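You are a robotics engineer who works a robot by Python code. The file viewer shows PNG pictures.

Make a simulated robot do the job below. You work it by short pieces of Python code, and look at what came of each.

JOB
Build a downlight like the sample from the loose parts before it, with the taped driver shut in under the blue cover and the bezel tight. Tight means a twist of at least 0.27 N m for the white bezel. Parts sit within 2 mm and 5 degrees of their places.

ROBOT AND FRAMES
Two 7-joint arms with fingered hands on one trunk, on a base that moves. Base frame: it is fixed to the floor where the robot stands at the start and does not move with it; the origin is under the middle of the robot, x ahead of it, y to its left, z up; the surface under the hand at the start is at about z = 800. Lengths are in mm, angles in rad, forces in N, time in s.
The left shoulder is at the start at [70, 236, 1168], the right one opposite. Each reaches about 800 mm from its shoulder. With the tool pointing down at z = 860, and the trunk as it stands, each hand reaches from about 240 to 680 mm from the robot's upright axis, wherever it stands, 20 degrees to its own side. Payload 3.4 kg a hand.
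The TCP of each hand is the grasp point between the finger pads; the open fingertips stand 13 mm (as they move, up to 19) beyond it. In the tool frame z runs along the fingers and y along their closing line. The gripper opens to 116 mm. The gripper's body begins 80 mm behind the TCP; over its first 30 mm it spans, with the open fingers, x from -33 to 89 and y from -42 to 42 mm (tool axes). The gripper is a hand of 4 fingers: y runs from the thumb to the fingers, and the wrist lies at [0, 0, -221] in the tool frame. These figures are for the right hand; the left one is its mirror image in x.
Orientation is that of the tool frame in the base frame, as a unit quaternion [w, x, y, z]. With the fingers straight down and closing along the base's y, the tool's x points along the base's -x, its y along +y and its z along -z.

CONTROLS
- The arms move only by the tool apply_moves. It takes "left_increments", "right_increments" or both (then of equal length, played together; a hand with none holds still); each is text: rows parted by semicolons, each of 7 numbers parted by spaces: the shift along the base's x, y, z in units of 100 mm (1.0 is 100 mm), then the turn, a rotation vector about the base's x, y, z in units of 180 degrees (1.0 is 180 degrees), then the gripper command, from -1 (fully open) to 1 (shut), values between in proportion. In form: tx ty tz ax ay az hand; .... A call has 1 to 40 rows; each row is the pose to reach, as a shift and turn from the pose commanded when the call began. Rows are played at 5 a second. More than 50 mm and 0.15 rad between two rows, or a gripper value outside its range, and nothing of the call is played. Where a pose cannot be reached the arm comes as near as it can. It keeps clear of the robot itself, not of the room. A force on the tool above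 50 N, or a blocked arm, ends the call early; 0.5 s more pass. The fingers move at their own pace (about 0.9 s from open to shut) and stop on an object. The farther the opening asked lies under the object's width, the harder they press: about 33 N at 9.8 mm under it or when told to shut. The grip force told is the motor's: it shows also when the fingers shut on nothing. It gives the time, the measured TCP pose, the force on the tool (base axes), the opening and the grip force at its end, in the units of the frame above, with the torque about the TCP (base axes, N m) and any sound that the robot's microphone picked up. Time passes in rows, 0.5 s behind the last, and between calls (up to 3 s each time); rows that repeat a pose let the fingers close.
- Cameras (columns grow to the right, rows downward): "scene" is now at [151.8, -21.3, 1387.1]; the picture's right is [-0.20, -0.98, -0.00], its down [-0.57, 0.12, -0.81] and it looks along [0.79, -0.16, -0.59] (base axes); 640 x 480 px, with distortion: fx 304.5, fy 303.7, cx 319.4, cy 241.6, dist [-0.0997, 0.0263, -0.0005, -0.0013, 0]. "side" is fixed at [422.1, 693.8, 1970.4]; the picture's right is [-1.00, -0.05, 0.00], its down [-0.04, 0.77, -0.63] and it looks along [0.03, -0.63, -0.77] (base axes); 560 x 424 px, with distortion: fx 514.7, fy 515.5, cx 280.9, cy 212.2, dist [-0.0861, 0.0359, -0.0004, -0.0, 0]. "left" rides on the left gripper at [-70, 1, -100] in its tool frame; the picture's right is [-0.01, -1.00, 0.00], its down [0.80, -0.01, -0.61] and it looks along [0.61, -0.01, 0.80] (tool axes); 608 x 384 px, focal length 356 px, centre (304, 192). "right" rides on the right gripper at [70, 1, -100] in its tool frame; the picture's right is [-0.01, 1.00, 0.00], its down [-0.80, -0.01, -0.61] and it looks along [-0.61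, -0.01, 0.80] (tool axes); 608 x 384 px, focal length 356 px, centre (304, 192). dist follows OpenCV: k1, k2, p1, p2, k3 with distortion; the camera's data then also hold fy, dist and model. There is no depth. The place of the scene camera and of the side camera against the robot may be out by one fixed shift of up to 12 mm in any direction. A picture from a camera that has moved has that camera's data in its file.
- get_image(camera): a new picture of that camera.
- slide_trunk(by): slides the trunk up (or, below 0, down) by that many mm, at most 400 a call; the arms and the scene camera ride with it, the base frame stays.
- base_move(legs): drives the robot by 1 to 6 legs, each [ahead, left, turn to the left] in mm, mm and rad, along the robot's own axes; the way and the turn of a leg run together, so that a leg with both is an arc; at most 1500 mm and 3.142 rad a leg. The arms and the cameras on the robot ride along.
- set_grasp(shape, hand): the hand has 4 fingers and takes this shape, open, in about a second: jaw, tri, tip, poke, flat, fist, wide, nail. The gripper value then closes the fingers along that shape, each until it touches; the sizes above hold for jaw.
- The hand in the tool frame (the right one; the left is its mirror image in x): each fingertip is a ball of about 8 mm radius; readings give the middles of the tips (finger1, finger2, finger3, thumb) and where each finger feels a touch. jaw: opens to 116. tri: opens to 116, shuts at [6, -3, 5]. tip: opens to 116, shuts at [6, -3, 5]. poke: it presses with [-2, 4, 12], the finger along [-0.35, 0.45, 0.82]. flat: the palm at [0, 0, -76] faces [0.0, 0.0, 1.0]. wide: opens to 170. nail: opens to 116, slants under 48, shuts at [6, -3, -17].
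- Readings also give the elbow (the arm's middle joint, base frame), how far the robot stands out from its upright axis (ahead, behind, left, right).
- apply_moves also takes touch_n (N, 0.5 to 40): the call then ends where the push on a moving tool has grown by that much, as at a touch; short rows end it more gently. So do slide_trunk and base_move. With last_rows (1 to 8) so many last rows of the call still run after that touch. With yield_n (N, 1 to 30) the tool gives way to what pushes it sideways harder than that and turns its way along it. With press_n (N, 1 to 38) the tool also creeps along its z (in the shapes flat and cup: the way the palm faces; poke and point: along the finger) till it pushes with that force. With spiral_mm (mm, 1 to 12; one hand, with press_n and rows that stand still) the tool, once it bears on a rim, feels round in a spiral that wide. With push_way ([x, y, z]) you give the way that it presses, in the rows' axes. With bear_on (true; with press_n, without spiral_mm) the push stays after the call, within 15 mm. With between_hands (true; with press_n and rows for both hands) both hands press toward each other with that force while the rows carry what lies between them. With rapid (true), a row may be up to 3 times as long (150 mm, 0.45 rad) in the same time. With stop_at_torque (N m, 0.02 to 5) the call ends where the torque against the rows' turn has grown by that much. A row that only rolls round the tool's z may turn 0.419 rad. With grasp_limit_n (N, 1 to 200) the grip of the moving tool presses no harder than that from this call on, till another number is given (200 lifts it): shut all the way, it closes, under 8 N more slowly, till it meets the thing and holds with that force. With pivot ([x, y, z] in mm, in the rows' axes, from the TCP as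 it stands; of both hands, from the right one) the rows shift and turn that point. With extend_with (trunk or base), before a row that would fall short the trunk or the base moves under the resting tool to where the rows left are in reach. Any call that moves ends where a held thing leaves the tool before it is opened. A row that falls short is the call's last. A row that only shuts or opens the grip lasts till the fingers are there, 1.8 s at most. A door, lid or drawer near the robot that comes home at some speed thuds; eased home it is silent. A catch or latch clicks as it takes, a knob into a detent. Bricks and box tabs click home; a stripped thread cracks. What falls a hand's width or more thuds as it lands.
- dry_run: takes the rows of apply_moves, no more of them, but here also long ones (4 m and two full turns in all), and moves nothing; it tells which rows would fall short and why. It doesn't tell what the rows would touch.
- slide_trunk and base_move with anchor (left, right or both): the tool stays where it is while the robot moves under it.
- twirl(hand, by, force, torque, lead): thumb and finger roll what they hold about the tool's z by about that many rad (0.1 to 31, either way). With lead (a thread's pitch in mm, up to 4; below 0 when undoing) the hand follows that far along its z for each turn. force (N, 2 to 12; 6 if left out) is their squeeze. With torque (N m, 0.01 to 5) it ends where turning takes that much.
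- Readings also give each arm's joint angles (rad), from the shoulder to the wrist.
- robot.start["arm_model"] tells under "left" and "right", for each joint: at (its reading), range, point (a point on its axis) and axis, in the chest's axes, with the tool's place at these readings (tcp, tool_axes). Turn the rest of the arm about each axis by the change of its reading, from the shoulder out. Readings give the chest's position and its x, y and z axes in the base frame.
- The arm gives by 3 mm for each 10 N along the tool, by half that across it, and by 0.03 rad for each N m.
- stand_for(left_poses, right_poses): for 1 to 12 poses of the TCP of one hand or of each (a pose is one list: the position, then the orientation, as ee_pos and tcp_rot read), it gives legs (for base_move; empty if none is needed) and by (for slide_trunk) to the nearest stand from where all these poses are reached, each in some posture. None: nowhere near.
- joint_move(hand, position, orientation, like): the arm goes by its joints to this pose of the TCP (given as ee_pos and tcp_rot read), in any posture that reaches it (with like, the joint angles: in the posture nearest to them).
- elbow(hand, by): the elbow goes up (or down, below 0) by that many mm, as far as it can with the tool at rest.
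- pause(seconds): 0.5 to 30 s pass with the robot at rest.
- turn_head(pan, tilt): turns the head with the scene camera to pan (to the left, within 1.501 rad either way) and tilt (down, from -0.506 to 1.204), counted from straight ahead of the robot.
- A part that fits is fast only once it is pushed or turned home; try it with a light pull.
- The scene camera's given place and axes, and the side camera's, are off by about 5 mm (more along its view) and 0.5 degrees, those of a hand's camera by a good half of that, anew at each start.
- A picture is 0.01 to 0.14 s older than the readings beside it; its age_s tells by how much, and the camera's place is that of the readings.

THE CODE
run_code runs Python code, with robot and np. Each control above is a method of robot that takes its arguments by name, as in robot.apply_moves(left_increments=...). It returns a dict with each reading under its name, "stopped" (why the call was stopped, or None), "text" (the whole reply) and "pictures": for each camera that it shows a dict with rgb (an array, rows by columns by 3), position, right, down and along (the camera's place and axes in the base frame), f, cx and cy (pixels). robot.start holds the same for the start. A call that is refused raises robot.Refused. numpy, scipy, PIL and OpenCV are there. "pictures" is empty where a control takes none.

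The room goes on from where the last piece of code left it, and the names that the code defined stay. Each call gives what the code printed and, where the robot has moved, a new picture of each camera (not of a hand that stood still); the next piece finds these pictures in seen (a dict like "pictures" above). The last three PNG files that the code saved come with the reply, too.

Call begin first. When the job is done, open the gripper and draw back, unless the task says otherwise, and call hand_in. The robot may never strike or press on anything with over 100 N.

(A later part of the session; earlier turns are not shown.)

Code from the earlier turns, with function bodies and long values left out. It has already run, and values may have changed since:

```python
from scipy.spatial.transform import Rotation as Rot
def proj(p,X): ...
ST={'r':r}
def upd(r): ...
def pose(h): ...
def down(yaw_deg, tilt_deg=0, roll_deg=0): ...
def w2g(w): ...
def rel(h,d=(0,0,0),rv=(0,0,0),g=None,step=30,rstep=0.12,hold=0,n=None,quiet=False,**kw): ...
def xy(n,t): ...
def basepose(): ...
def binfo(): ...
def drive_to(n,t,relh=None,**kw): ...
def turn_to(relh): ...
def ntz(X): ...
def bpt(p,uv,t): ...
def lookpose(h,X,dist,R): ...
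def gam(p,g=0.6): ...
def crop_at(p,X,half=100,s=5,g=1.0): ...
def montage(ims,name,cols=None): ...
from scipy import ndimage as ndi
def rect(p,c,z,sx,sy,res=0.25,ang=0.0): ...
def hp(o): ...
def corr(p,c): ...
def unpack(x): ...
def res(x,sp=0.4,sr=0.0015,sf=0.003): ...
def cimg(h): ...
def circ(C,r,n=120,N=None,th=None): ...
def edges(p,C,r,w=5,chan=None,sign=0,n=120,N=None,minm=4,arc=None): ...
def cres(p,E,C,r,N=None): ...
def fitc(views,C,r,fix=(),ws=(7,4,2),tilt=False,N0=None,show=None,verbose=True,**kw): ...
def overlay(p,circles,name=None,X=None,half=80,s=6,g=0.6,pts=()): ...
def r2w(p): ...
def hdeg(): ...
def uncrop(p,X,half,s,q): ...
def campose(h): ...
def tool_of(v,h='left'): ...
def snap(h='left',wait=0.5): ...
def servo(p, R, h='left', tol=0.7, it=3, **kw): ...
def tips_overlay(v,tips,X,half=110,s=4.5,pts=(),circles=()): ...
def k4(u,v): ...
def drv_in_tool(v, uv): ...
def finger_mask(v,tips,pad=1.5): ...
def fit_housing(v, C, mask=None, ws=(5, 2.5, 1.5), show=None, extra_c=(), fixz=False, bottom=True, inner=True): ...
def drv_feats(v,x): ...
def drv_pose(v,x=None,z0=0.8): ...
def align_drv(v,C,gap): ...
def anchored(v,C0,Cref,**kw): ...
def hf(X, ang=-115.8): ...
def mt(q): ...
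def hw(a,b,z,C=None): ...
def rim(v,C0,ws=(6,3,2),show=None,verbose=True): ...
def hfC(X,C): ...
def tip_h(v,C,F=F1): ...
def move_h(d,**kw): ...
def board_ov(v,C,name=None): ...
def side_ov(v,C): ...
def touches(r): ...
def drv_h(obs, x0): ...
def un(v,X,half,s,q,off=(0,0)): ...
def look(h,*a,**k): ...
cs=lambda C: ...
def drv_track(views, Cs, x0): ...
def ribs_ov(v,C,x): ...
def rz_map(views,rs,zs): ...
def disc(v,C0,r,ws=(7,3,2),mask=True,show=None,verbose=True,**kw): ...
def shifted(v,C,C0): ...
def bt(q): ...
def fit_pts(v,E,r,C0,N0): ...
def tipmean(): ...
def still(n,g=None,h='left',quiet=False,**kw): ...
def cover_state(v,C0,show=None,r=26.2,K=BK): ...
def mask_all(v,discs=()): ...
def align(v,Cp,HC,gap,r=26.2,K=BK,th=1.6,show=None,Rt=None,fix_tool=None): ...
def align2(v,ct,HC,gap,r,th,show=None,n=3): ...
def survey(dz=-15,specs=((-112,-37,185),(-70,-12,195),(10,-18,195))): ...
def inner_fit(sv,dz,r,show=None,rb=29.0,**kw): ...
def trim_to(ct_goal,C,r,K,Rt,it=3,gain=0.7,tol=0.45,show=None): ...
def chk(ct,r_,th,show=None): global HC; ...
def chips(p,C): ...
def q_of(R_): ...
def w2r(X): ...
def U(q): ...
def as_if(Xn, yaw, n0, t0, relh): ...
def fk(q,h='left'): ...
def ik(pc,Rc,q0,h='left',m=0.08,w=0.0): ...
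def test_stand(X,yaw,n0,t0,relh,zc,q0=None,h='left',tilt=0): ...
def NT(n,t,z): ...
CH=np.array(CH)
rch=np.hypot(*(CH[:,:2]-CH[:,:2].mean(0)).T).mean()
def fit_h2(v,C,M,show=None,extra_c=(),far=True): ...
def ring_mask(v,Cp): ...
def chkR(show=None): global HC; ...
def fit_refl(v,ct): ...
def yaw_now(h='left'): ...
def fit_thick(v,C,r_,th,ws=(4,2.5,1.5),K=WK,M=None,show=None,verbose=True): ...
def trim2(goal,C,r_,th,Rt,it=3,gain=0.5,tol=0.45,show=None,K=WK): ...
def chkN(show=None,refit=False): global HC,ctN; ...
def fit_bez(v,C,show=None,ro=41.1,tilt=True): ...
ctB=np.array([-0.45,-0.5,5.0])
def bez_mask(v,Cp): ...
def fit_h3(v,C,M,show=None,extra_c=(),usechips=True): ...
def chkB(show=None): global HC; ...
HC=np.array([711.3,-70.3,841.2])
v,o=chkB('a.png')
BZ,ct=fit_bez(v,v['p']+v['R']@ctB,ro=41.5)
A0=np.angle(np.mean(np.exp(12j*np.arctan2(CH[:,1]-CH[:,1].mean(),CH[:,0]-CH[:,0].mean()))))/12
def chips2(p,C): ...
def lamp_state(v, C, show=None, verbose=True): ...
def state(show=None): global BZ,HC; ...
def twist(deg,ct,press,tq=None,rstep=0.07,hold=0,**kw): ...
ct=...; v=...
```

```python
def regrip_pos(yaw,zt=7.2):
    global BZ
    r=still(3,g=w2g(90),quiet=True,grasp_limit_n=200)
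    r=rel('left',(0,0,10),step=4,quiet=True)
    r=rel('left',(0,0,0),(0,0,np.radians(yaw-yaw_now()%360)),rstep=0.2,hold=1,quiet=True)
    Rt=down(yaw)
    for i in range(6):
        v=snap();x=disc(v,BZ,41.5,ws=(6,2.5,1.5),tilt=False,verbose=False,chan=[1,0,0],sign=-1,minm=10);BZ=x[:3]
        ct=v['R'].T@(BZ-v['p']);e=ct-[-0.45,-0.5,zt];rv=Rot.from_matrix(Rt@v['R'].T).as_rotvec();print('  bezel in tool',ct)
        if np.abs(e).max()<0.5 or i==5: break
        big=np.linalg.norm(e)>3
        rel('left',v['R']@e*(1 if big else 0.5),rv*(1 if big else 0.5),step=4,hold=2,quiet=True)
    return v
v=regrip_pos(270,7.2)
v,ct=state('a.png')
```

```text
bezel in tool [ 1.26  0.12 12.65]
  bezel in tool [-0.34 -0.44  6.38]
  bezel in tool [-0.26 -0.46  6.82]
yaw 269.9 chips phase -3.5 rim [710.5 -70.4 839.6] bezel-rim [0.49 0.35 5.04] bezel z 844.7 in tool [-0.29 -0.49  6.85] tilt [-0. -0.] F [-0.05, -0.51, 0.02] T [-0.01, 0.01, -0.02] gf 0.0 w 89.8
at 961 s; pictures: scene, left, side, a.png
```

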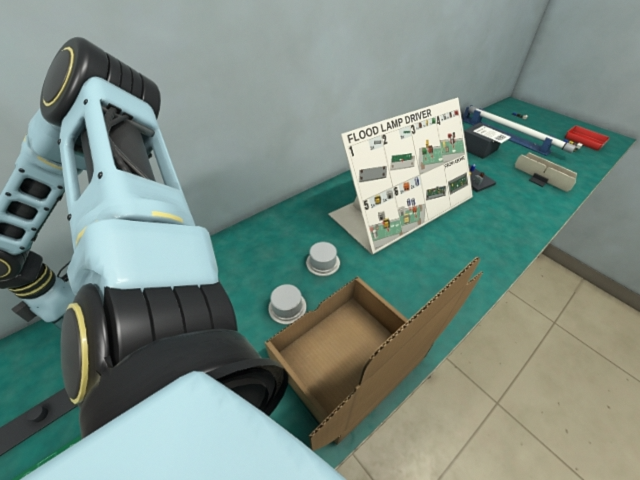

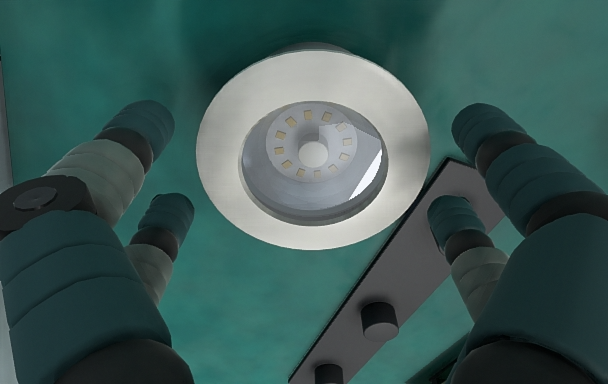

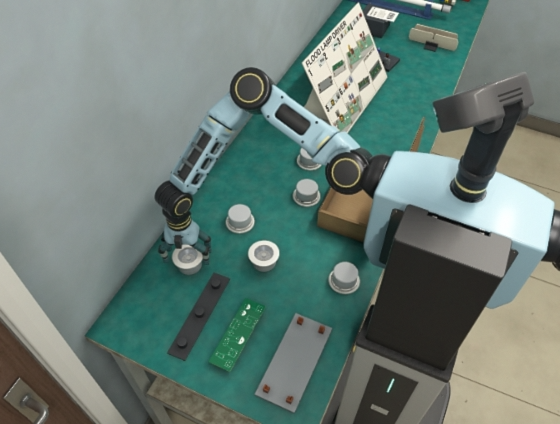

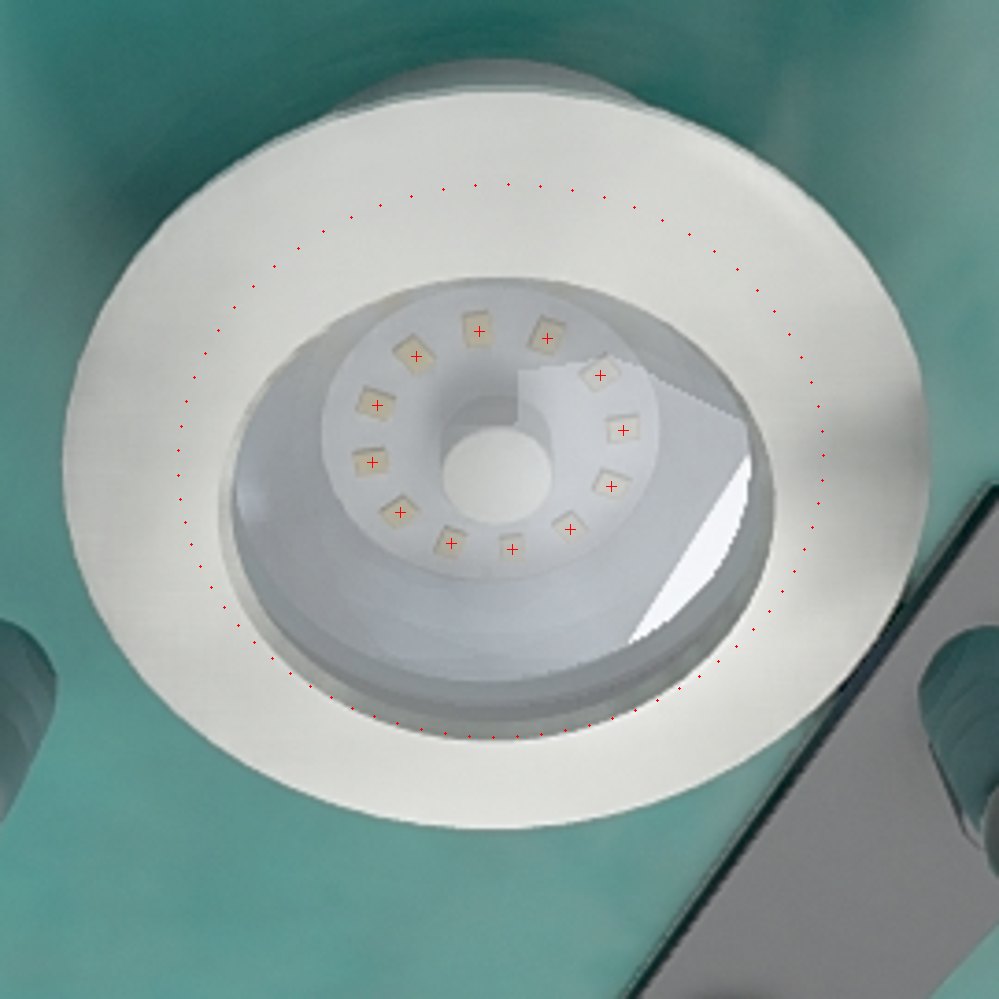

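```python
r=still(3,g=w2g(76),grasp_limit_n=14,quiet=True)
r=still(3,g=w2g(69),grasp_limit_n=14,quiet=True)
r=still(5,g=w2g(64),grasp_limit_n=14,press_n=5)
v,ct=state()
for d_ in(35,35,35):
    r=twist(d_,ct,6,0.12);v,ct=state('a.png')
    if r['stopped'] or ct[2]<4 or ct[2]>9.5: break
```

```text
left pos [712.7 -70.5 852. ] yaw -90.2 z [0.0, 0.0, -1.0] F [0.8, -0.1, 4.8] T [-0.05, 0.03, 0.0] w 67.0 gf 10.8 elb [530.2, -229.9, 1259.1] q [-0.625, 2.044, -1.791, 1.775, 1.248, 0.874, 2.302] stop None
  > left_mean force: [0.48, -0.54, 4.71]
  > left_touch: [[-17.4, 36.8, 6.3], [15.7, 35.5, 5.2], [16.8, -35.6, 5.8], [-16.5, -36.9, 5.4]]
  > right_mean force: [0.13, -0.15, -0.22]
  > left joints allow a turn about the tool's z of: [6.283, -0.698]
yaw 269.9 chips phase -3.3 rim [710.5 -70.5 839.9] bezel-rim [0.53 0.45 4.82] bezel z 844.7 in tool [-0.44 -0.1   7.09] tilt [-0.1  0.1] F [0.63, -0.5, 4.66] T [0.01, 0.03, 0.04] gf 11.8 w 67.3
 twist 35 ->T [-0.04, 0.03, 0.1] F [0.2, -0.9, 5.7] z 851.7 []
yaw 235.2 chips phase -3.7 rim [709.5 -69.9 839.8] bezel-rim [0.94 0.44 4.38] bezel z 844.1 in tool [-0.47 -0.06  6.27] tilt [-0.  -0.2] F [0.74, -0.79, 4.94] T [-0.01, 0.01, 0.1] gf 11.1 w 67.5
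 twist 35 ->T [-0.02, 0.0, 0.01] F [0.6, -1.6, 5.1] z 851.4 []
yaw 200.4 chips phase -4.1 rim [709.7 -70.4 840.7] bezel-rim [1.12 0.3  4.15] bezel z 844.9 in tool [-0.59  0.02  5.8 ] tilt [0. 0.] F [0.9, -1.12, 5.23] T [0.0, 0.01, 0.02] gf 10.7 w 67.3
 twist 35 ->T [-0.02, 0.01, 0.05] F [0.7, -1.5, 5.8] z 851.0 []
yaw 165.2 chips phase -4.3 rim [709.6 -69.7 839.4] bezel-rim [ 1.26 -0.29  3.88] bezel z 843.3 in tool [-0.38  0.    5.63] tilt [-0.1  0.1] F [0.26, -1.13, 5.46] T [0.0, 0.02, 0.02] gf 11.5 w 67.4
at 976 s; pictures: scene, left, side, a.png
```

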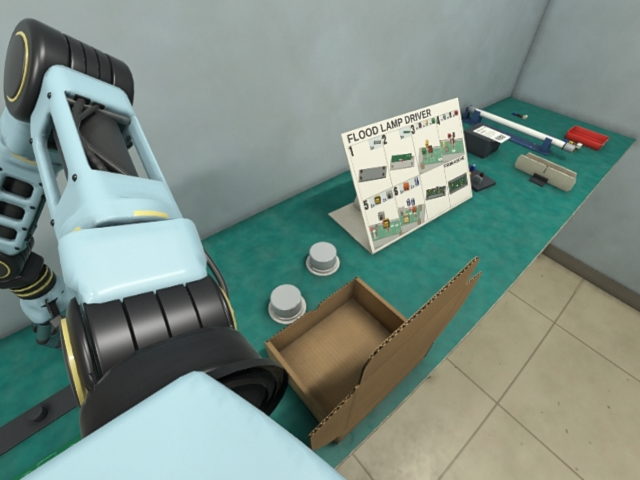

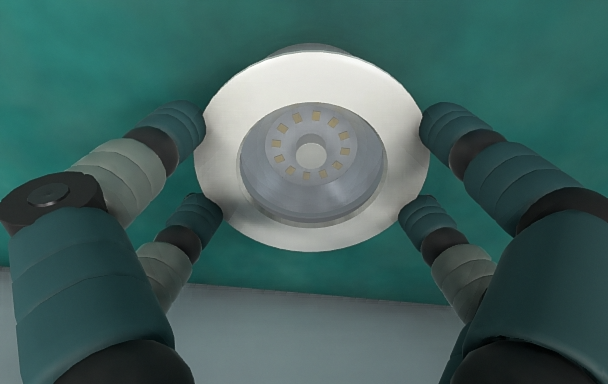

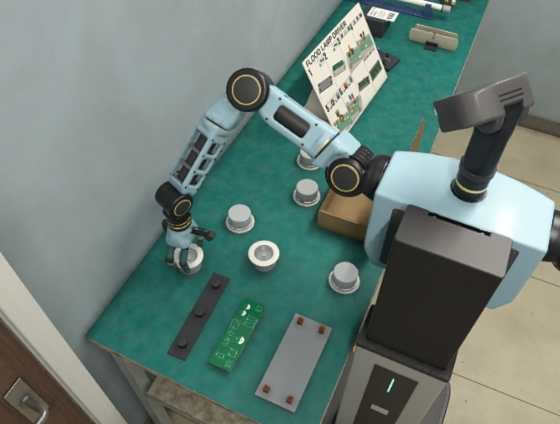

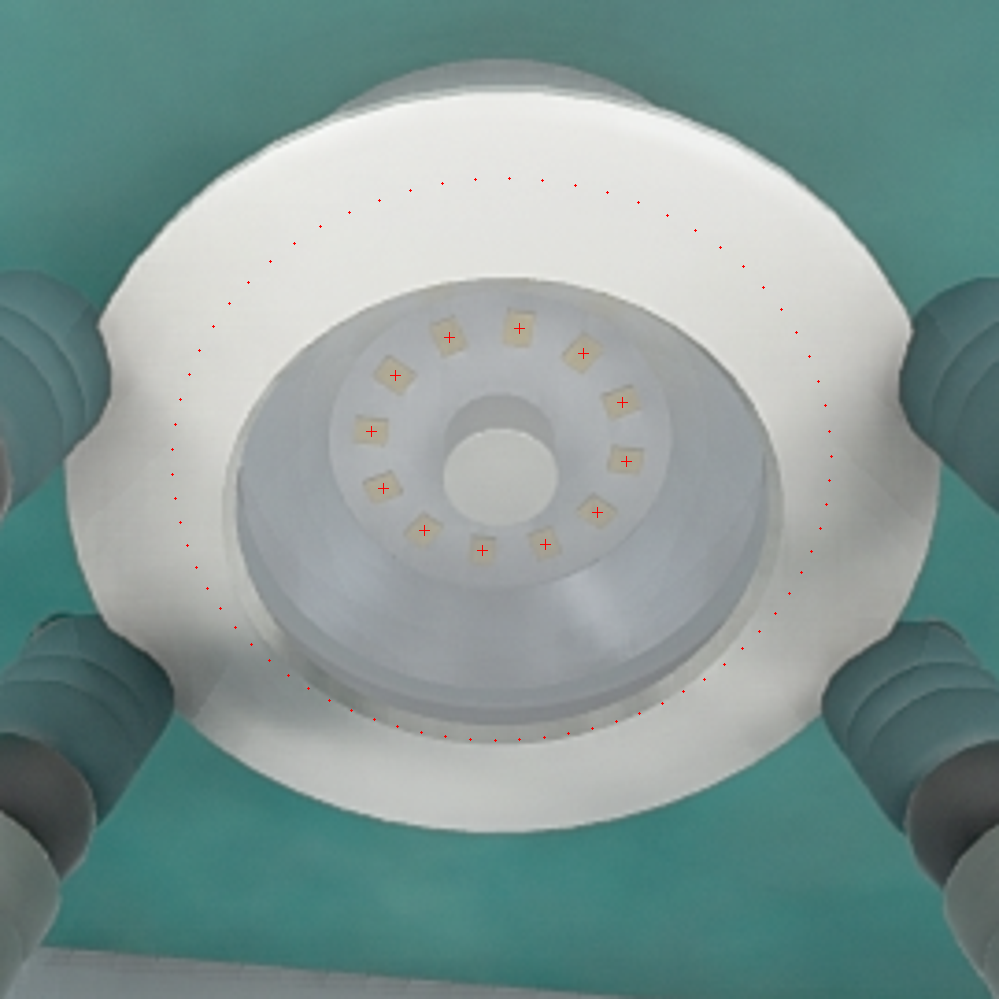

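```python
for d_ in(25,25,25,25):
    r=twist(d_,ct,6,0.12,rstep=0.05);v,ct=state('a.png')
    if r['stopped'] or ct[2]<4 or ct[2]>9.5: break
```

```text
twist 25 ->T [-0.02, 0.04, 0.06] F [0.4, -0.7, 6.2] z 850.5 []
yaw 140.0 chips phase -4.7 rim [709.1 -69.5 840.8] bezel-rim [ 1.15 -0.6   3.54] bezel z 844.3 in tool [-0.29  0.    5.48] tilt [-0.2  0.1] F [1.27, -0.79, 6.1] T [-0.06, 0.07, 0.02] gf 10.5 w 66.8
 twist 25 ->T [-0.04, 0.03, 0.05] F [1.6, -0.8, 6.3] z 850.1 []
yaw 115.2 chips phase -5.0 rim [710.  -70.1 841.2] bezel-rim [ 0.59 -0.32  4.25] bezel z 845.5 in tool [-0.26 -0.16  5.21] tilt [-0.2  0.1] F [0.6, -1.21, 5.51] T [-0.02, 0.04, 0.05] gf 12.1 w 67.4
 twist 25 ->T [0.0, 0.0, 0.02] F [-1.2, -1.3, 5.7] z 848.5 []
yaw 90.5 chips phase -5.4 rim [710.3 -69.9 839.1] bezel-rim [0.45 0.04 4.81] bezel z 843.9 in tool [-0.13 -0.09  5.  ] tilt [0.  0.3] F [-0.66, -2.05, 5.54] T [-0.02, 0.03, 0.05] gf 11.3 w 67.3
 twist 25 ->T [-0.03, -0.01, 0.06] F [-0.8, 0.0, 6.2] z 848.2 []
yaw 65.1 chips phase -5.5 rim [710.4 -70.5 839.9] bezel-rim [ 0.36 -0.38  4.03] bezel z 843.9 in tool [-0.27 -0.21  4.82] tilt [0. 0.] F [-0.63, -0.54, 5.51] T [-0.04, -0.04, 0.03] gf 11.6 w 67.3
at 988 s; pictures: scene, left, side, a.png
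```

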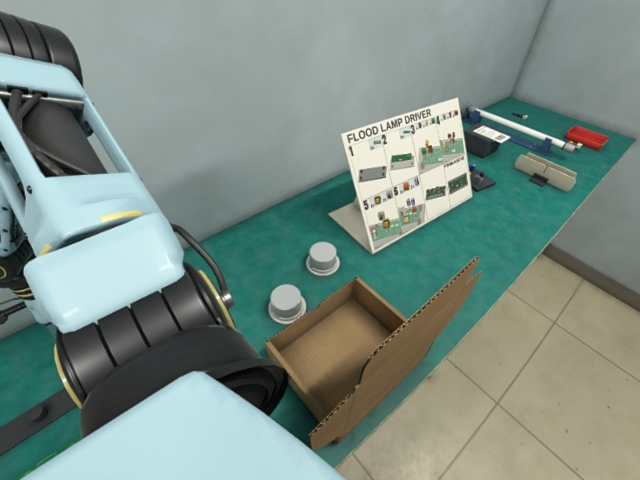

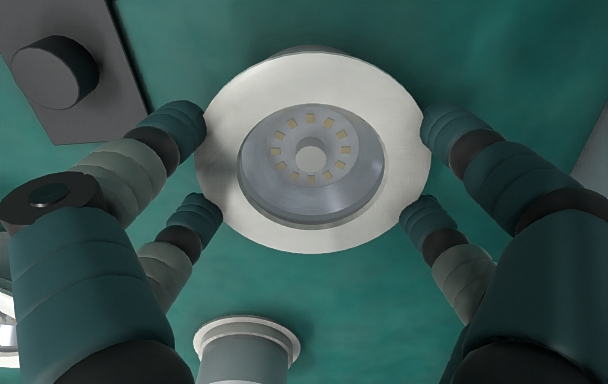

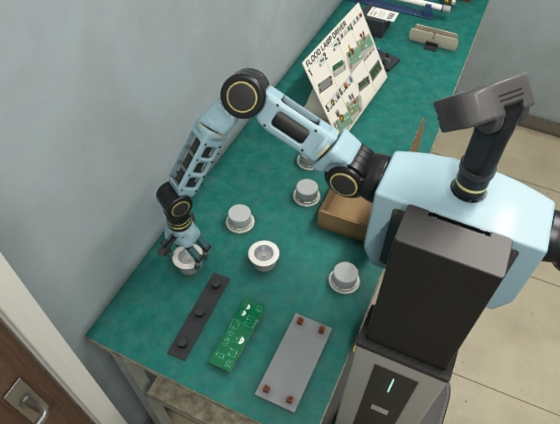

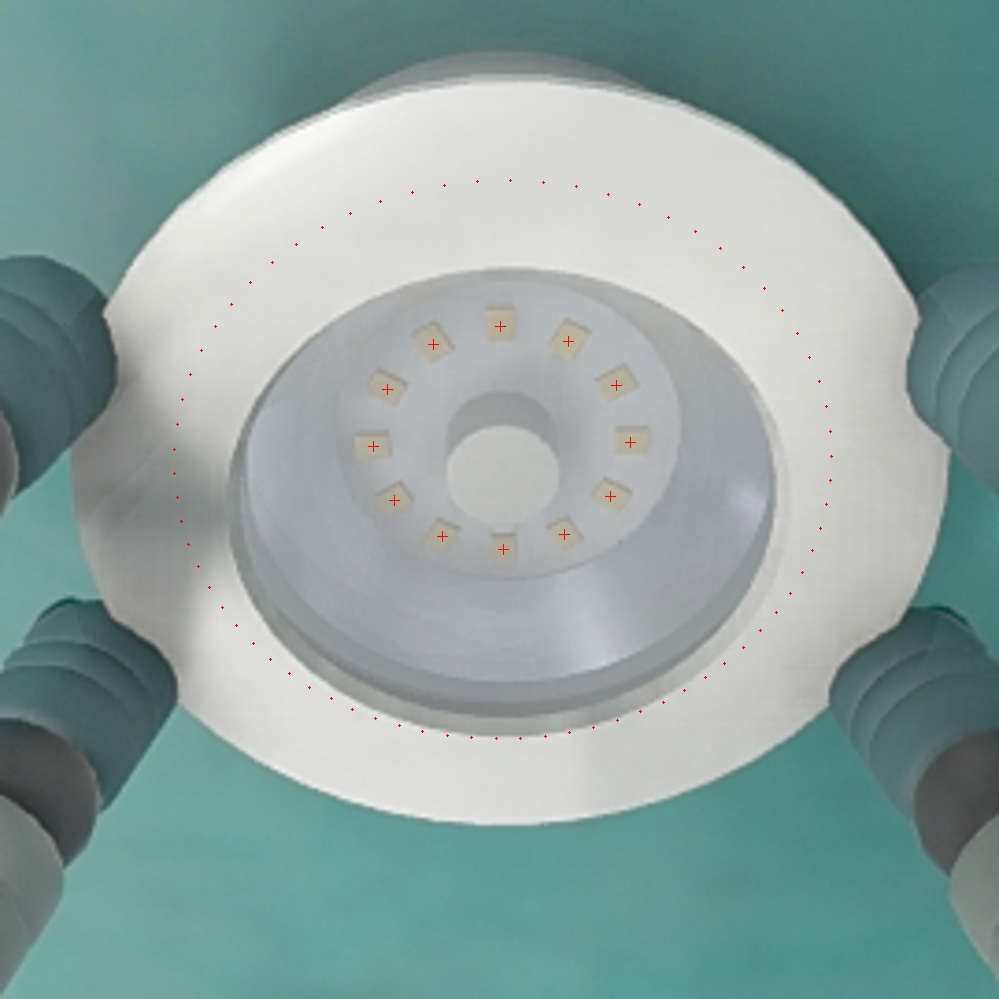

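```python
v=regrip_pos(270,7.8)
r=still(3,g=w2g(76),grasp_limit_n=14,quiet=True)
r=still(3,g=w2g(69),grasp_limit_n=14,quiet=True)
r=still(5,g=w2g(63.5),grasp_limit_n=14,press_n=5,quiet=True)
v,ct=state()
for d_ in(25,25,25,25,25,25,25,25):
    r=twist(d_,ct,6,0.12,rstep=0.05);ph=None;v,ct=state('a.png')
    if r['stopped'] or ct[2]<4 or ct[2]>9.5 or ST['r']['left_wrist_torque'][2]>0.13: break
```

```text
bezel in tool [ 0.48 -0.62 11.44]
  bezel in tool [-0.33 -0.25  8.15]
yaw 270.4 chips phase -5.3 rim [709.8 -70.  840.7] bezel-rim [0.48 0.2  3.98] bezel z 844.7 in tool [-0.46  0.19 10.4 ] tilt [-0.  -0.2] F [0.38, -0.53, 5.91] T [0.0, -0.05, -0.01] gf 5.8 w 65.9
 twist 25 ->T [-0.05, -0.07, 0.06] F [0.3, -1.9, 5.8] z 853.8 []
yaw 245.6 chips phase -5.7 rim [710.7 -70.2 840.1] bezel-rim [0.58 0.25 3.67] bezel z 843.7 in tool [-0.64  0.23 10.74] tilt [-0.1 -0.2] F [0.49, -0.51, 5.88] T [-0.08, -0.03, 0.06] gf 4.8 w 65.3
at 1005 s; pictures: scene, left, side, a.png
```

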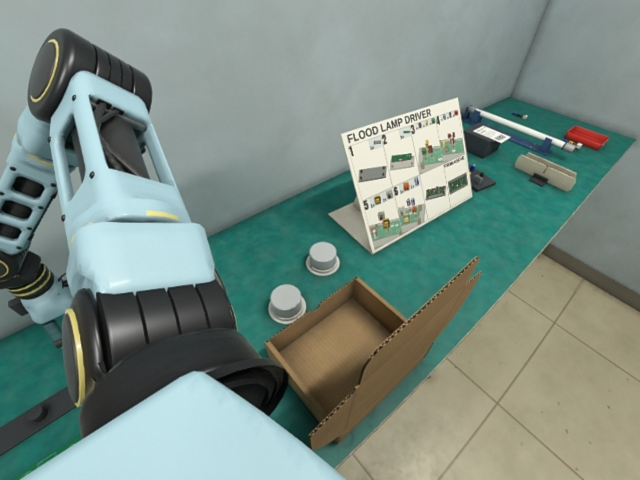

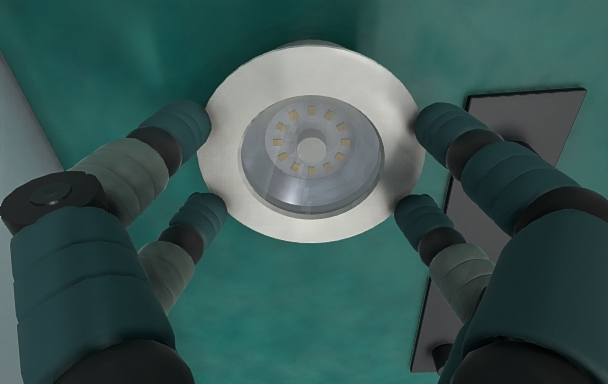

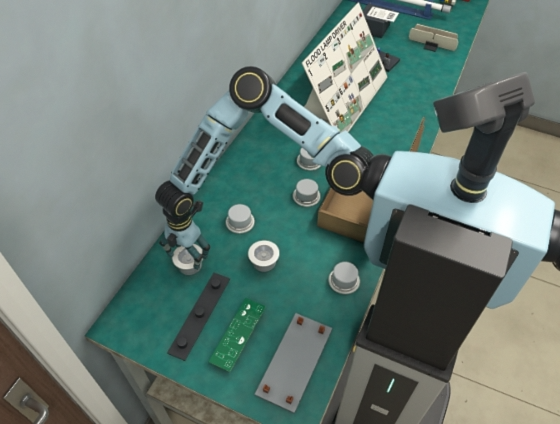

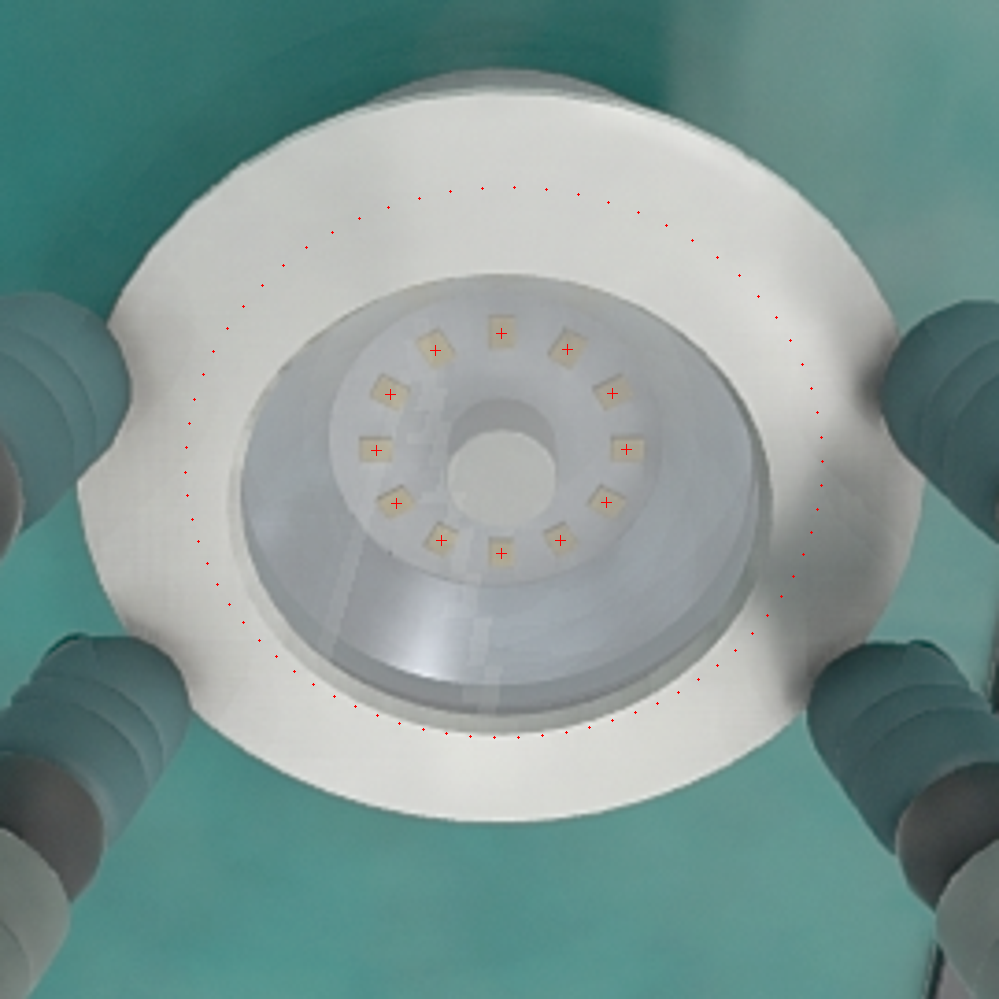

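```python
for d_ in(25,25,25,25,25,25,25):
    r=twist(d_,ct,10,0.12,rstep=0.05);v,ct=state('a.png')
    if r['stopped'] or ct[2]<4 or ST['r']['left_wrist_torque'][2]>0.14: break
```

```text
twist 25 ->T [-0.05, 0.01, 0.07] F [-0.5, 0.3, 10.1] z 853.3 []
yaw 220.4 chips phase -6.3 rim [709.2 -70.6 841.2] bezel-rim [1.13 0.44 2.69] bezel z 843.9 in tool [-0.58  0.19 10.45] tilt [-0.2 -0.2] F [0.04, -0.07, 10.27] T [-0.08, -0.02, 0.05] gf 4.9 w 65.3
 twist 25 ->T [-0.15, -0.03, 0.03] F [0.1, -1.5, 9.6] z 853.5 []
yaw 195.5 chips phase -6.6 rim [711.4 -70.8 840.6] bezel-rim [1.15 0.07 2.76] bezel z 843.3 in tool [-0.6   0.2  10.53] tilt [-0.2 -0.1] F [0.52, -0.97, 9.99] T [-0.08, -0.01, 0.01] gf 4.5 w 65.1
 twist 25 ->T [-0.14, 0.08, 0.06] F [-1.6, -1.2, 10.4] z 853.6 []
yaw 170.4 chips phase -6.9 rim [709.9 -69.5 840.4] bezel-rim [ 1.31 -0.26  2.69] bezel z 843.1 in tool [-0.64  0.09 10.66] tilt [-0.  -0.1] F [-0.32, -0.83, 9.48] T [-0.11, 0.02, 0.02] gf 4.8 w 64.8
 twist 25 ->T [-0.11, 0.04, 0.07] F [-0.8, 0.0, 10.3] z 852.9 []
yaw 145.6 chips phase -7.2 rim [710.  -68.7 840.3] bezel-rim [ 0.78 -0.32  3.08] bezel z 843.4 in tool [-0.74  0.2  10.53] tilt [-0.3  0.1] F [-0.08, -0.74, 10.04] T [-0.04, 0.07, 0.1] gf 3.3 w 64.7
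 twist 25 ->T [-0.06, 0.07, 0.07] F [1.0, -2.1, 9.2] z 852.7 []
yaw 120.7 chips phase -7.5 rim [709.1 -68.6 841.1] bezel-rim [ 0.73 -0.48  2.82] bezel z 843.9 in tool [-0.57  0.13 10.4 ] tilt [-0.2  0.3] F [0.37, -1.14, 10.12] T [-0.06, 0.04, 0.05] gf 3.9 w 64.8
 twist 25 ->T [-0.01, 0.08, 0.1] F [-0.2, -0.2, 10.8] z 853.9 []
yaw 95.5 chips phase -7.9 rim [710.8 -68.4 840.8] bezel-rim [ 0.52 -0.91  1.89] bezel z 842.7 in tool [-0.54 -0.01 10.42] tilt [-0.2  0.4] F [-0.08, -0.55, 9.9] T [-0.02, 0.04, 0.03] gf 3.5 w 64.7
 twist 25 ->T [0.01, 0.03, 0.08] F [-0.4, -1.2, 9.8] z 853.7 []
yaw 70.5 chips phase -8.2 rim [710.8 -68.9 840.2] bezel-rim [ 0.32 -0.57  2.38] bezel z 842.6 in tool [-0.46 -0.07 10.38] tilt [0.  0.3] F [0.2, -1.59, 10.07] T [0.02, 0.04, 0.07] gf 3.5 w 64.8
at 1026 s; pictures: scene, left, side, a.png
```

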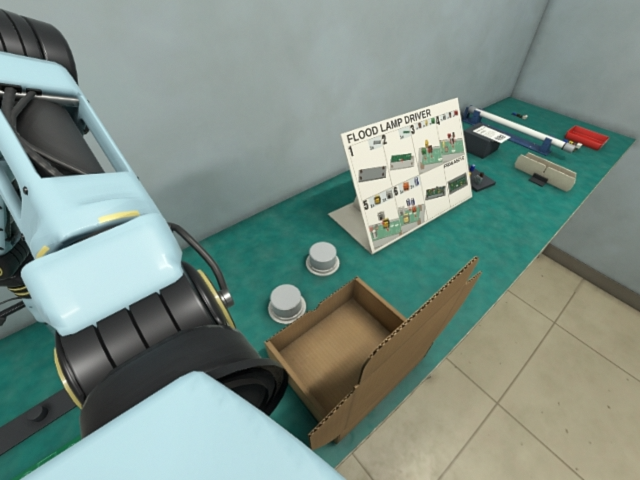

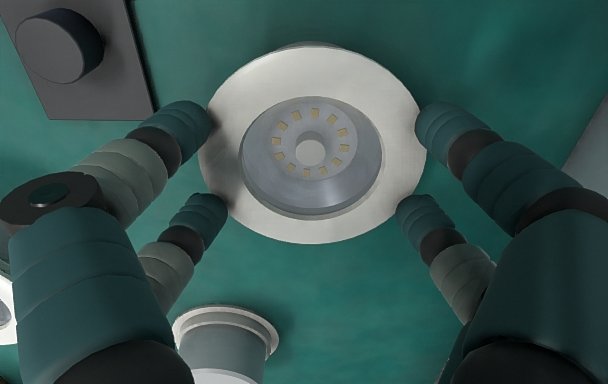

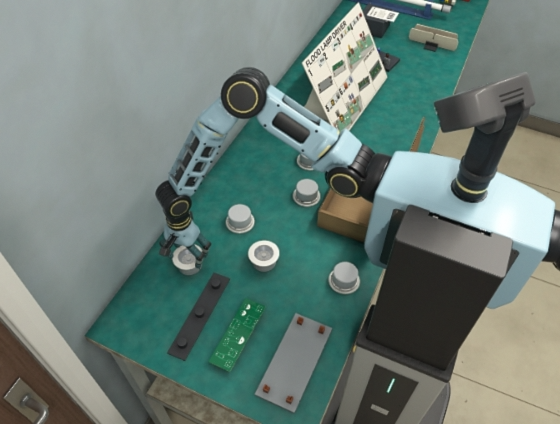

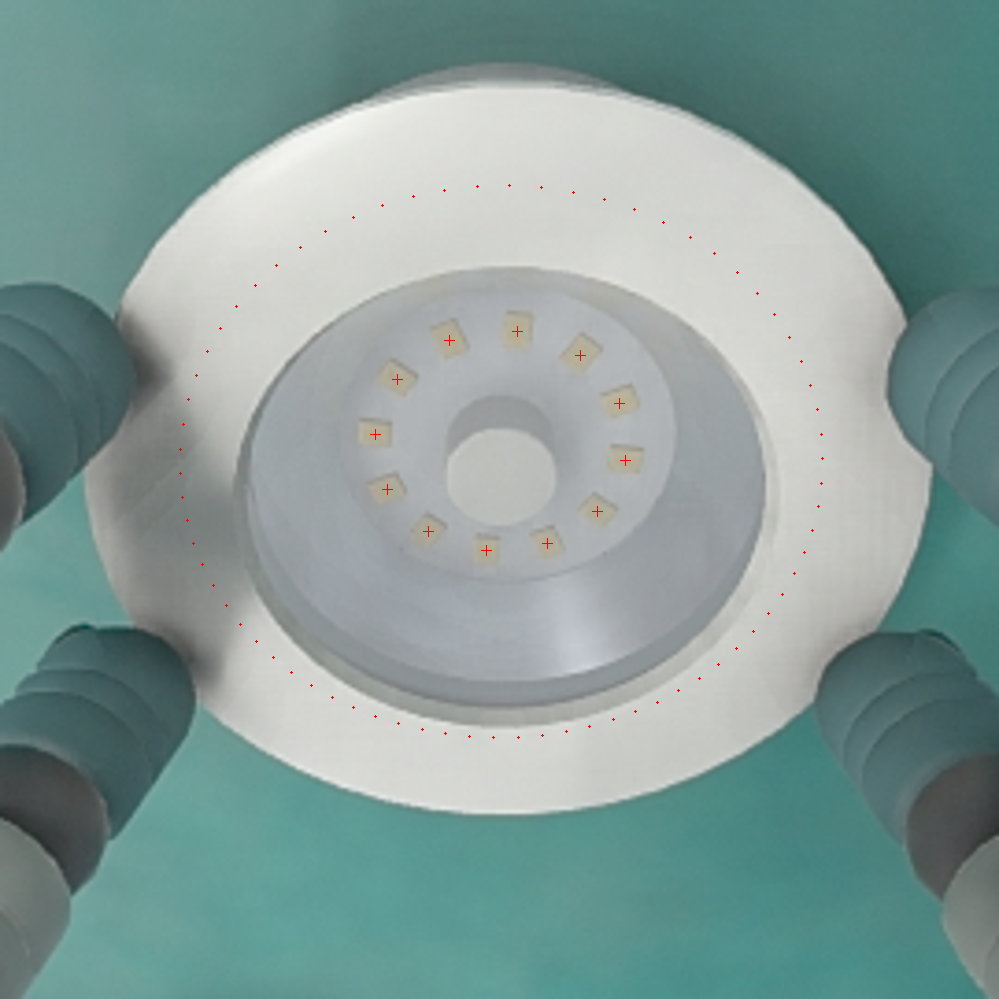

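```python
v=regrip_pos(270,7.8)
r=still(3,g=w2g(76),grasp_limit_n=14,quiet=True)
r=still(3,g=w2g(69),grasp_limit_n=14,quiet=True)
r=still(5,g=w2g(64),grasp_limit_n=14,press_n=10,quiet=True)
v,ct=state()
for d_ in(20,20,20,20,20,20,20):
    r=twist(d_,ct,12,0.12,rstep=0.04);v,ct=state('a.png')
    if r['stopped'] or ct[2]<4 or ST['r']['left_wrist_torque'][2]>0.14: break
```

```text
bezel in tool [ 1.32 -0.76 15.97]
  bezel in tool [-0.26  0.07  7.77]
  bezel in tool [-0.25  0.07  7.8 ]
  bezel in tool [ 0.17 -1.32  7.7 ]
  bezel in tool [-0.77 -0.82  8.07]
yaw 269.8 chips phase -8.1 rim [710.8 -69.5 841. ] bezel-rim [0.45 0.68 1.87] bezel z 842.8 in tool [-1.08  0.2  11.31] tilt [-0.  -0.4] F [-0.01, -0.66, 10.53] T [-0.09, 0.0, -0.03] gf 0.1 w 64.8
 twist 20 ->T [-0.05, 0.16, 0.07] F [-0.7, -0.9, 12.6] z 853.4 []
yaw 250.0 chips phase -8.6 rim [710.3 -69.5 840.9] bezel-rim [0.57 0.26 2.22] bezel z 843.1 in tool [-0.95 -0.23 10.75] tilt [-0.1 -0.5] F [-1.22, -0.16, 12.93] T [-0.03, 0.13, 0.08] gf 0.0 w 64.7
 twist 20 ->T [-0.03, 0.1, 0.05] F [0.0, -1.3, 11.9] z 853.4 []
yaw 230.4 chips phase -9.0 rim [709.7 -69.7 840. ] bezel-rim [0.66 0.2  2.33] bezel z 842.3 in tool [-0.97 -0.06 10.81] tilt [-0.3 -0.3] F [-0.71, -0.83, 12.22] T [-0.03, 0.17, 0.06] gf 0.1 w 65.0
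 twist 20 ->T [-0.06, 0.08, 0.07] F [-0.5, -1.6, 11.8] z 853.3 []
yaw 210.3 chips phase -9.2 rim [710.4 -69.6 840.5] bezel-rim [0.9  0.12 2.11] bezel z 842.6 in tool [-0.95  0.15 10.78] tilt [-0.3 -0.2] F [-0.56, -1.79, 12.05] T [-0.09, 0.08, 0.08] gf 0.0 w 63.8
 twist 20 ->T [-0.05, 0.11, 0.07] F [0.4, -1.5, 12.3] z 853.3 []
yaw 190.1 chips phase -9.7 rim [710.5 -67.9 840.7] bezel-rim [1.06 0.02 1.72] bezel z 842.4 in tool [-0.87 -0.09 10.73] tilt [-0.4 -0.1] F [-0.04, -0.95, 11.33] T [-0.04, 0.01, 0.07] gf 0.0 w 63.3
 twist 20 ->T [-0.04, 0.17, 0.07] F [-0.8, -1.6, 12.1] z 853.3 []
yaw 170.2 chips phase -9.8 rim [709.1 -67.5 840.5] bezel-rim [ 1.05 -0.16  1.73] bezel z 842.2 in tool [-0.74  0.05 11.13] tilt [-0.2  0.1] F [0.22, -1.29, 12.8] T [-0.04, 0.0, 0.08] gf 0.0 w 64.8
  > left_touch: [[-17.4, 37.5, 10.4], [16.8, 35.9, 10.3], [16.7, -35.3, 10.3], [-16.0, -36.8, 10.7]]
  > left joints allow a turn about the tool's z of: [4.712, -2.618]
  > stopped in row 5 (left hand): the torque grew by the amount asked; the commanded pose is now the measured one
 twist 20 ->T [0.0, 0.05, -0.02] F [-1.5, 0.7, 4.4] z 853.8 []
yaw 161.8 chips phase -10.5 rim [710.3 -67.1 842.1] bezel-rim [ 0.91 -0.26  1.87] bezel z 844.0 in tool [-1.13 -0.08 11.76] tilt [-0.3  0.1] F [-1.26, -0.21, 5.56] T [-0.01, 0.02, 0.0] gf 0.0 w 63.3
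at 1062 s; pictures: scene, left, side, a.png
```

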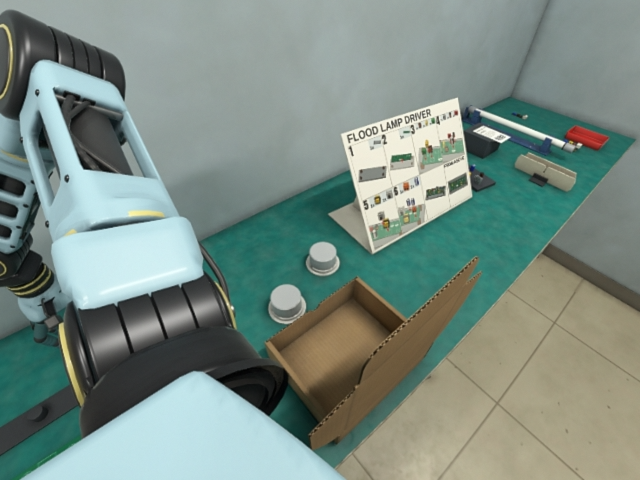

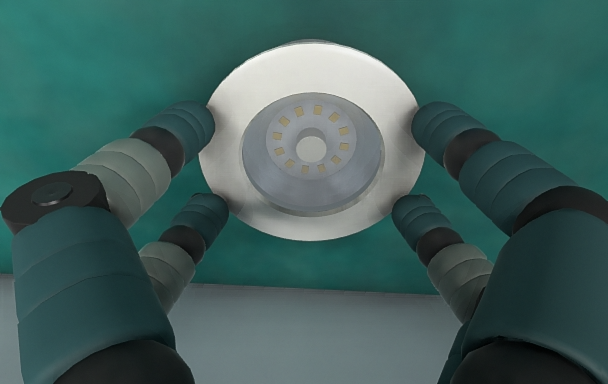

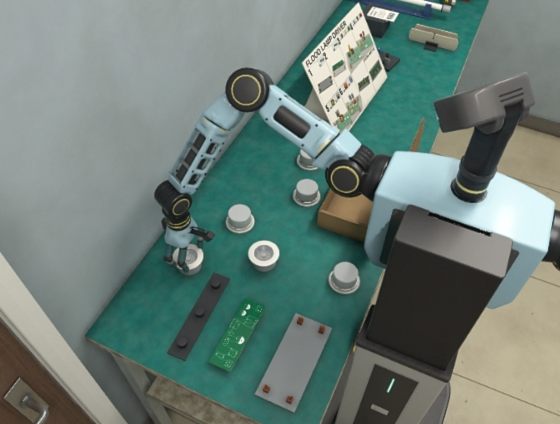

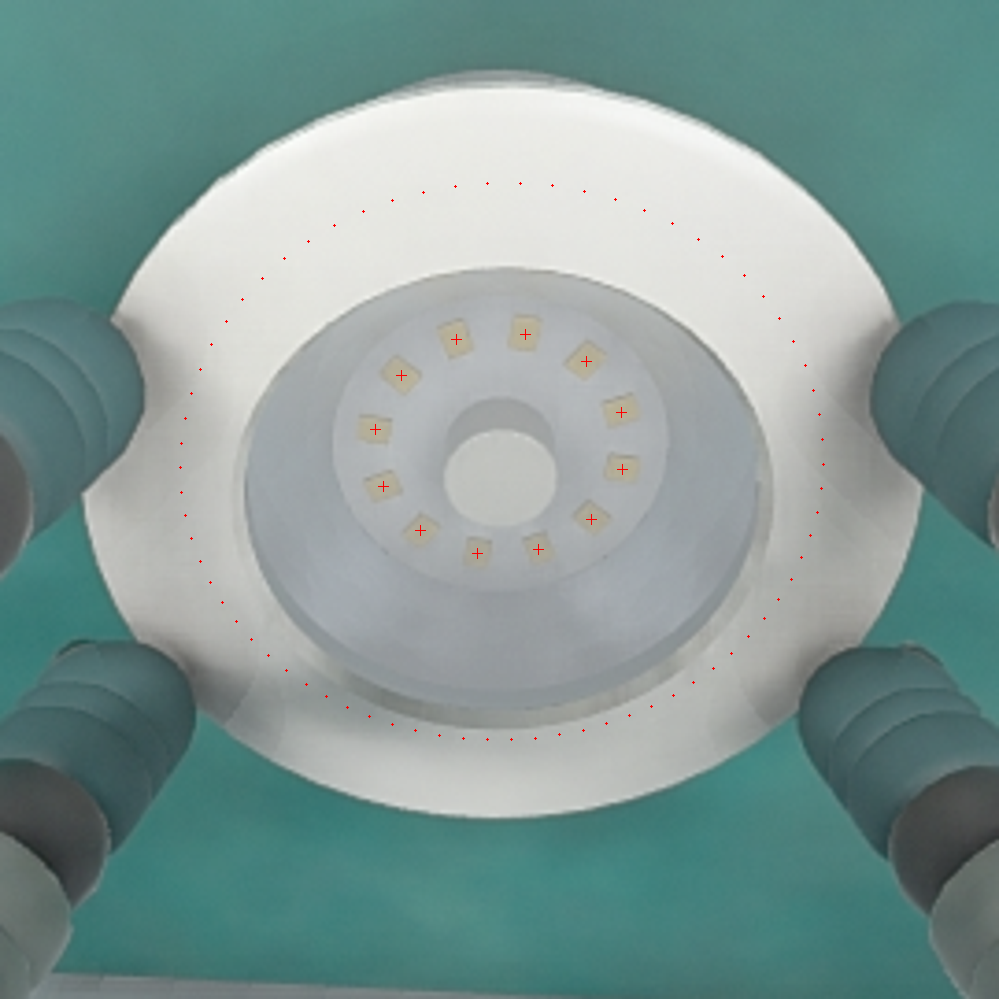

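```python
def tq(n=5):
    T=[];F=[]
    for k in range(n):
        upd(robot.pause(seconds=0.5));T.append(ST['r']['left_wrist_torque']);F.append(ST['r']['left_wrist_force'])
    T=np.array(T);print('   mean T',np.round(T.mean(0),3).tolist(),'Tz each',T[:,2].tolist(),'F',np.round(np.mean(F,0),1));return T[:,2].mean()
r=still(8,press_n=26,grasp_limit_n=25)
T0=tq();v,ct=state()
for k in range(6):
    r=twist(2,ct,26,None,rstep=0.012,hold=1);T=tq(4);v,ct=state('a.png')
    if T>0.26 or r['stopped']: break
```

```text
left pos [714.1 -68.6 852.5] yaw 161.7 z [0.003, 0.004, -1.0] F [-0.2, -2.4, 24.8] T [-0.01, 0.17, -0.05] w 63.7 gf 0.1 elb [536.1, -198.7, 1282.1] q [-0.309, 2.077, -1.957, 1.754, 1.056, 0.749, 0.504] stop None
  > left_mean force: [-0.93, -1.47, 20.16]
  > left_touch: [[-17.3, 37.2, 8.0], [16.7, 36.5, 8.6], [16.9, -36.3, 8.8], [-17.0, -37.0, 8.8]]
  > right_mean force: [0.26, -0.03, -0.05]
  > left joints allow a turn about the tool's z of: [4.712, -2.618]
   mean T [0.006, 0.058, 0.002] Tz each [-0.01, 0.01, 0.0, -0.03, 0.04] F [-0.8 -0.3  5.1]
yaw 161.9 chips phase -11.1 rim [711.9 -68.3 839.9] bezel-rim [ 1.03 -0.21  2.56] bezel z 842.5 in tool [-0.55 -0.56 -1.53] tilt [ 0.1 -0.1] F [0.09, -0.04, 0.17] T [-0.02, 0.02, -0.03] gf 4.4 w 65.3
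 twist 2 ->T [0.0, 0.02, 0.0] F [-1.0, 0.1, -0.2] z 823.9 []
   mean T [0.0, 0.005, -0.015] Tz each [0.02, 0.0, -0.03, -0.05] F [-0.2  0.1 -0.2]
yaw 159.9 chips phase -10.9 rim [712.5 -67.1 841.3] bezel-rim [ 1.01 -0.3   2.02] bezel z 843.3 in tool [ -0.8   -0.69 -19.25] tilt [-0.6  0.2] F [0.04, 0.04, 0.02] T [0.01, -0.02, 0.02] gf 0.7 w 62.0
  > left joints allow a turn about the tool's z of: [4.887, -2.618]
  > stopped in row 4 (left hand): the held thing left the tool; the commanded pose is now the measured one
 twist 2 ->T [-0.01, -0.03, 0.0] F [0.0, 0.9, 0.8] z 812.8 []
   mean T [0.005, -0.002, 0.01] Tz each [0.01, 0.01, 0.01, 0.01] F [0.  0.6 0.1]
yaw 158.4 chips phase -11.0 rim [713.1 -67.2 840.5] bezel-rim [-0.07  0.13  3.31] bezel z 843.8 in tool [ -1.66  -0.28 -28.76] tilt [-0.7  0.2] F [0.45, -0.01, 0.39] T [0.02, -0.02, -0.01] gf 0.1 w 64.6
at 1074 s; pictures: scene, left, side, a.png
```

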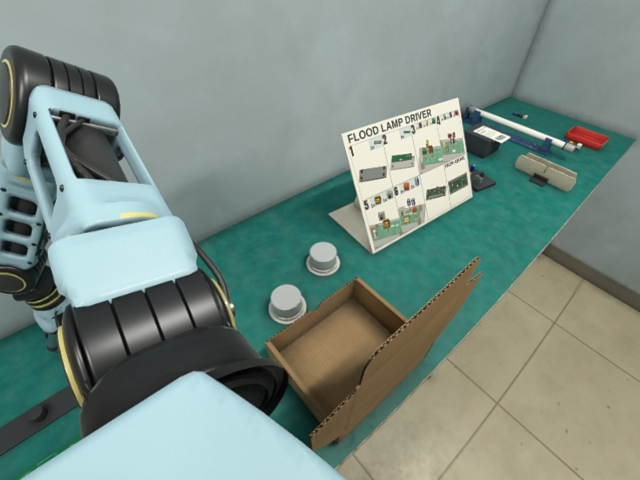

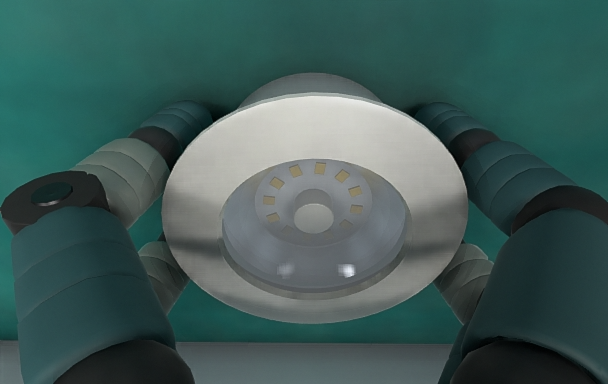

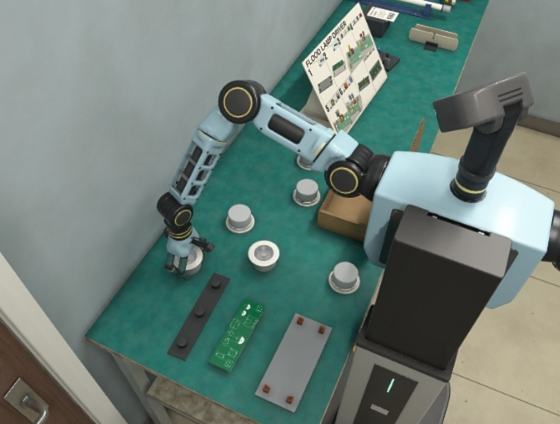

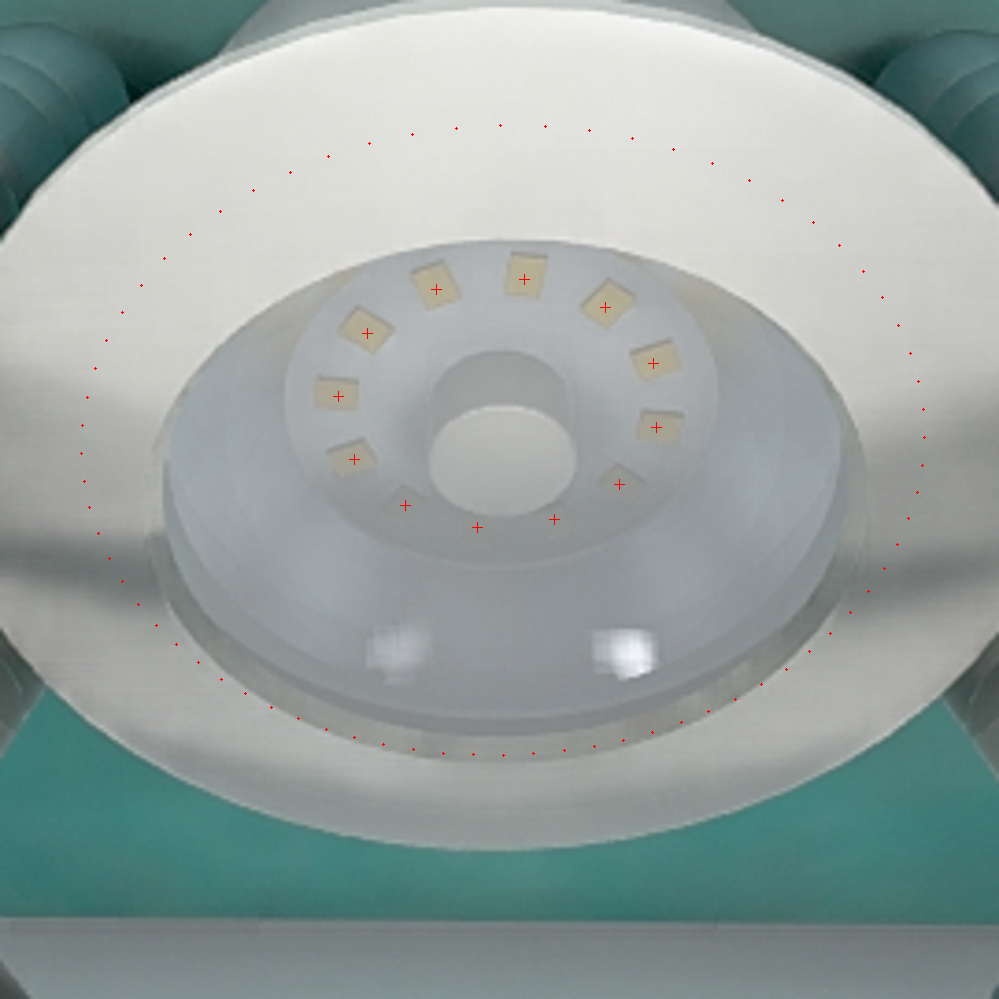

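```python
r=rel('left',(0,0,2),n=1,quiet=True)
r=still(4,g=w2g(100),grasp_limit_n=200)
r=rel('left',(0,0,60),step=8,hold=2)
BZ=np.r_[712.3,-67.6,842.7];HC=np.r_[711.6,-67.4,840.7]
v,ct=state('a.png')
```

```text
left pos [714.5 -69.5 816.1] yaw 158.5 z [-0.003, 0.007, -1.0] F [0.4, 0.6, 0.0] T [0.02, 0.01, -0.03] w 100.9 gf 0.0 elb [548.2, -193.4, 1263.5] q [-0.267, 1.995, -1.944, 1.712, 1.087, 0.686, 0.431] stop None
  > left_mean force: [0.24, -0.29, 0.0]
  > right_mean force: [0.07, 0.29, 0.04]
  > left joints allow a turn about the tool's z of: [4.887, -2.618]
left pos [714.7 -68.8 875.9] yaw 158.6 z [-0.002, 0.009, -1.0] F [-0.4, 0.4, 0.2] T [0.03, 0.04, 0.03] w 100.9 gf 0.1 elb [529.5, -203.3, 1300.1] q [-0.328, 2.145, -1.974, 1.785, 1.011, 0.792, 0.475] stop None
  > left_mean force: [-0.16, 0.06, 0.48]
  > right_mean force: [0.03, 0.14, 0.02]
  > left joints allow a turn about the tool's z of: [4.538, -2.618]
yaw 158.6 chips phase -10.7 rim [712.9 -67.9 842.1] bezel-rim [ 1.3  -0.39  1.38] bezel z 843.4 in tool [-1.32 -0.12 34.31] tilt [-0.5  0.2] F [-0.09, -0.02, 0.05] T [0.0, 0.0, -0.01] gf 0.1 w 100.9
at 1079 s; pictures: scene, left, side, a.png
```

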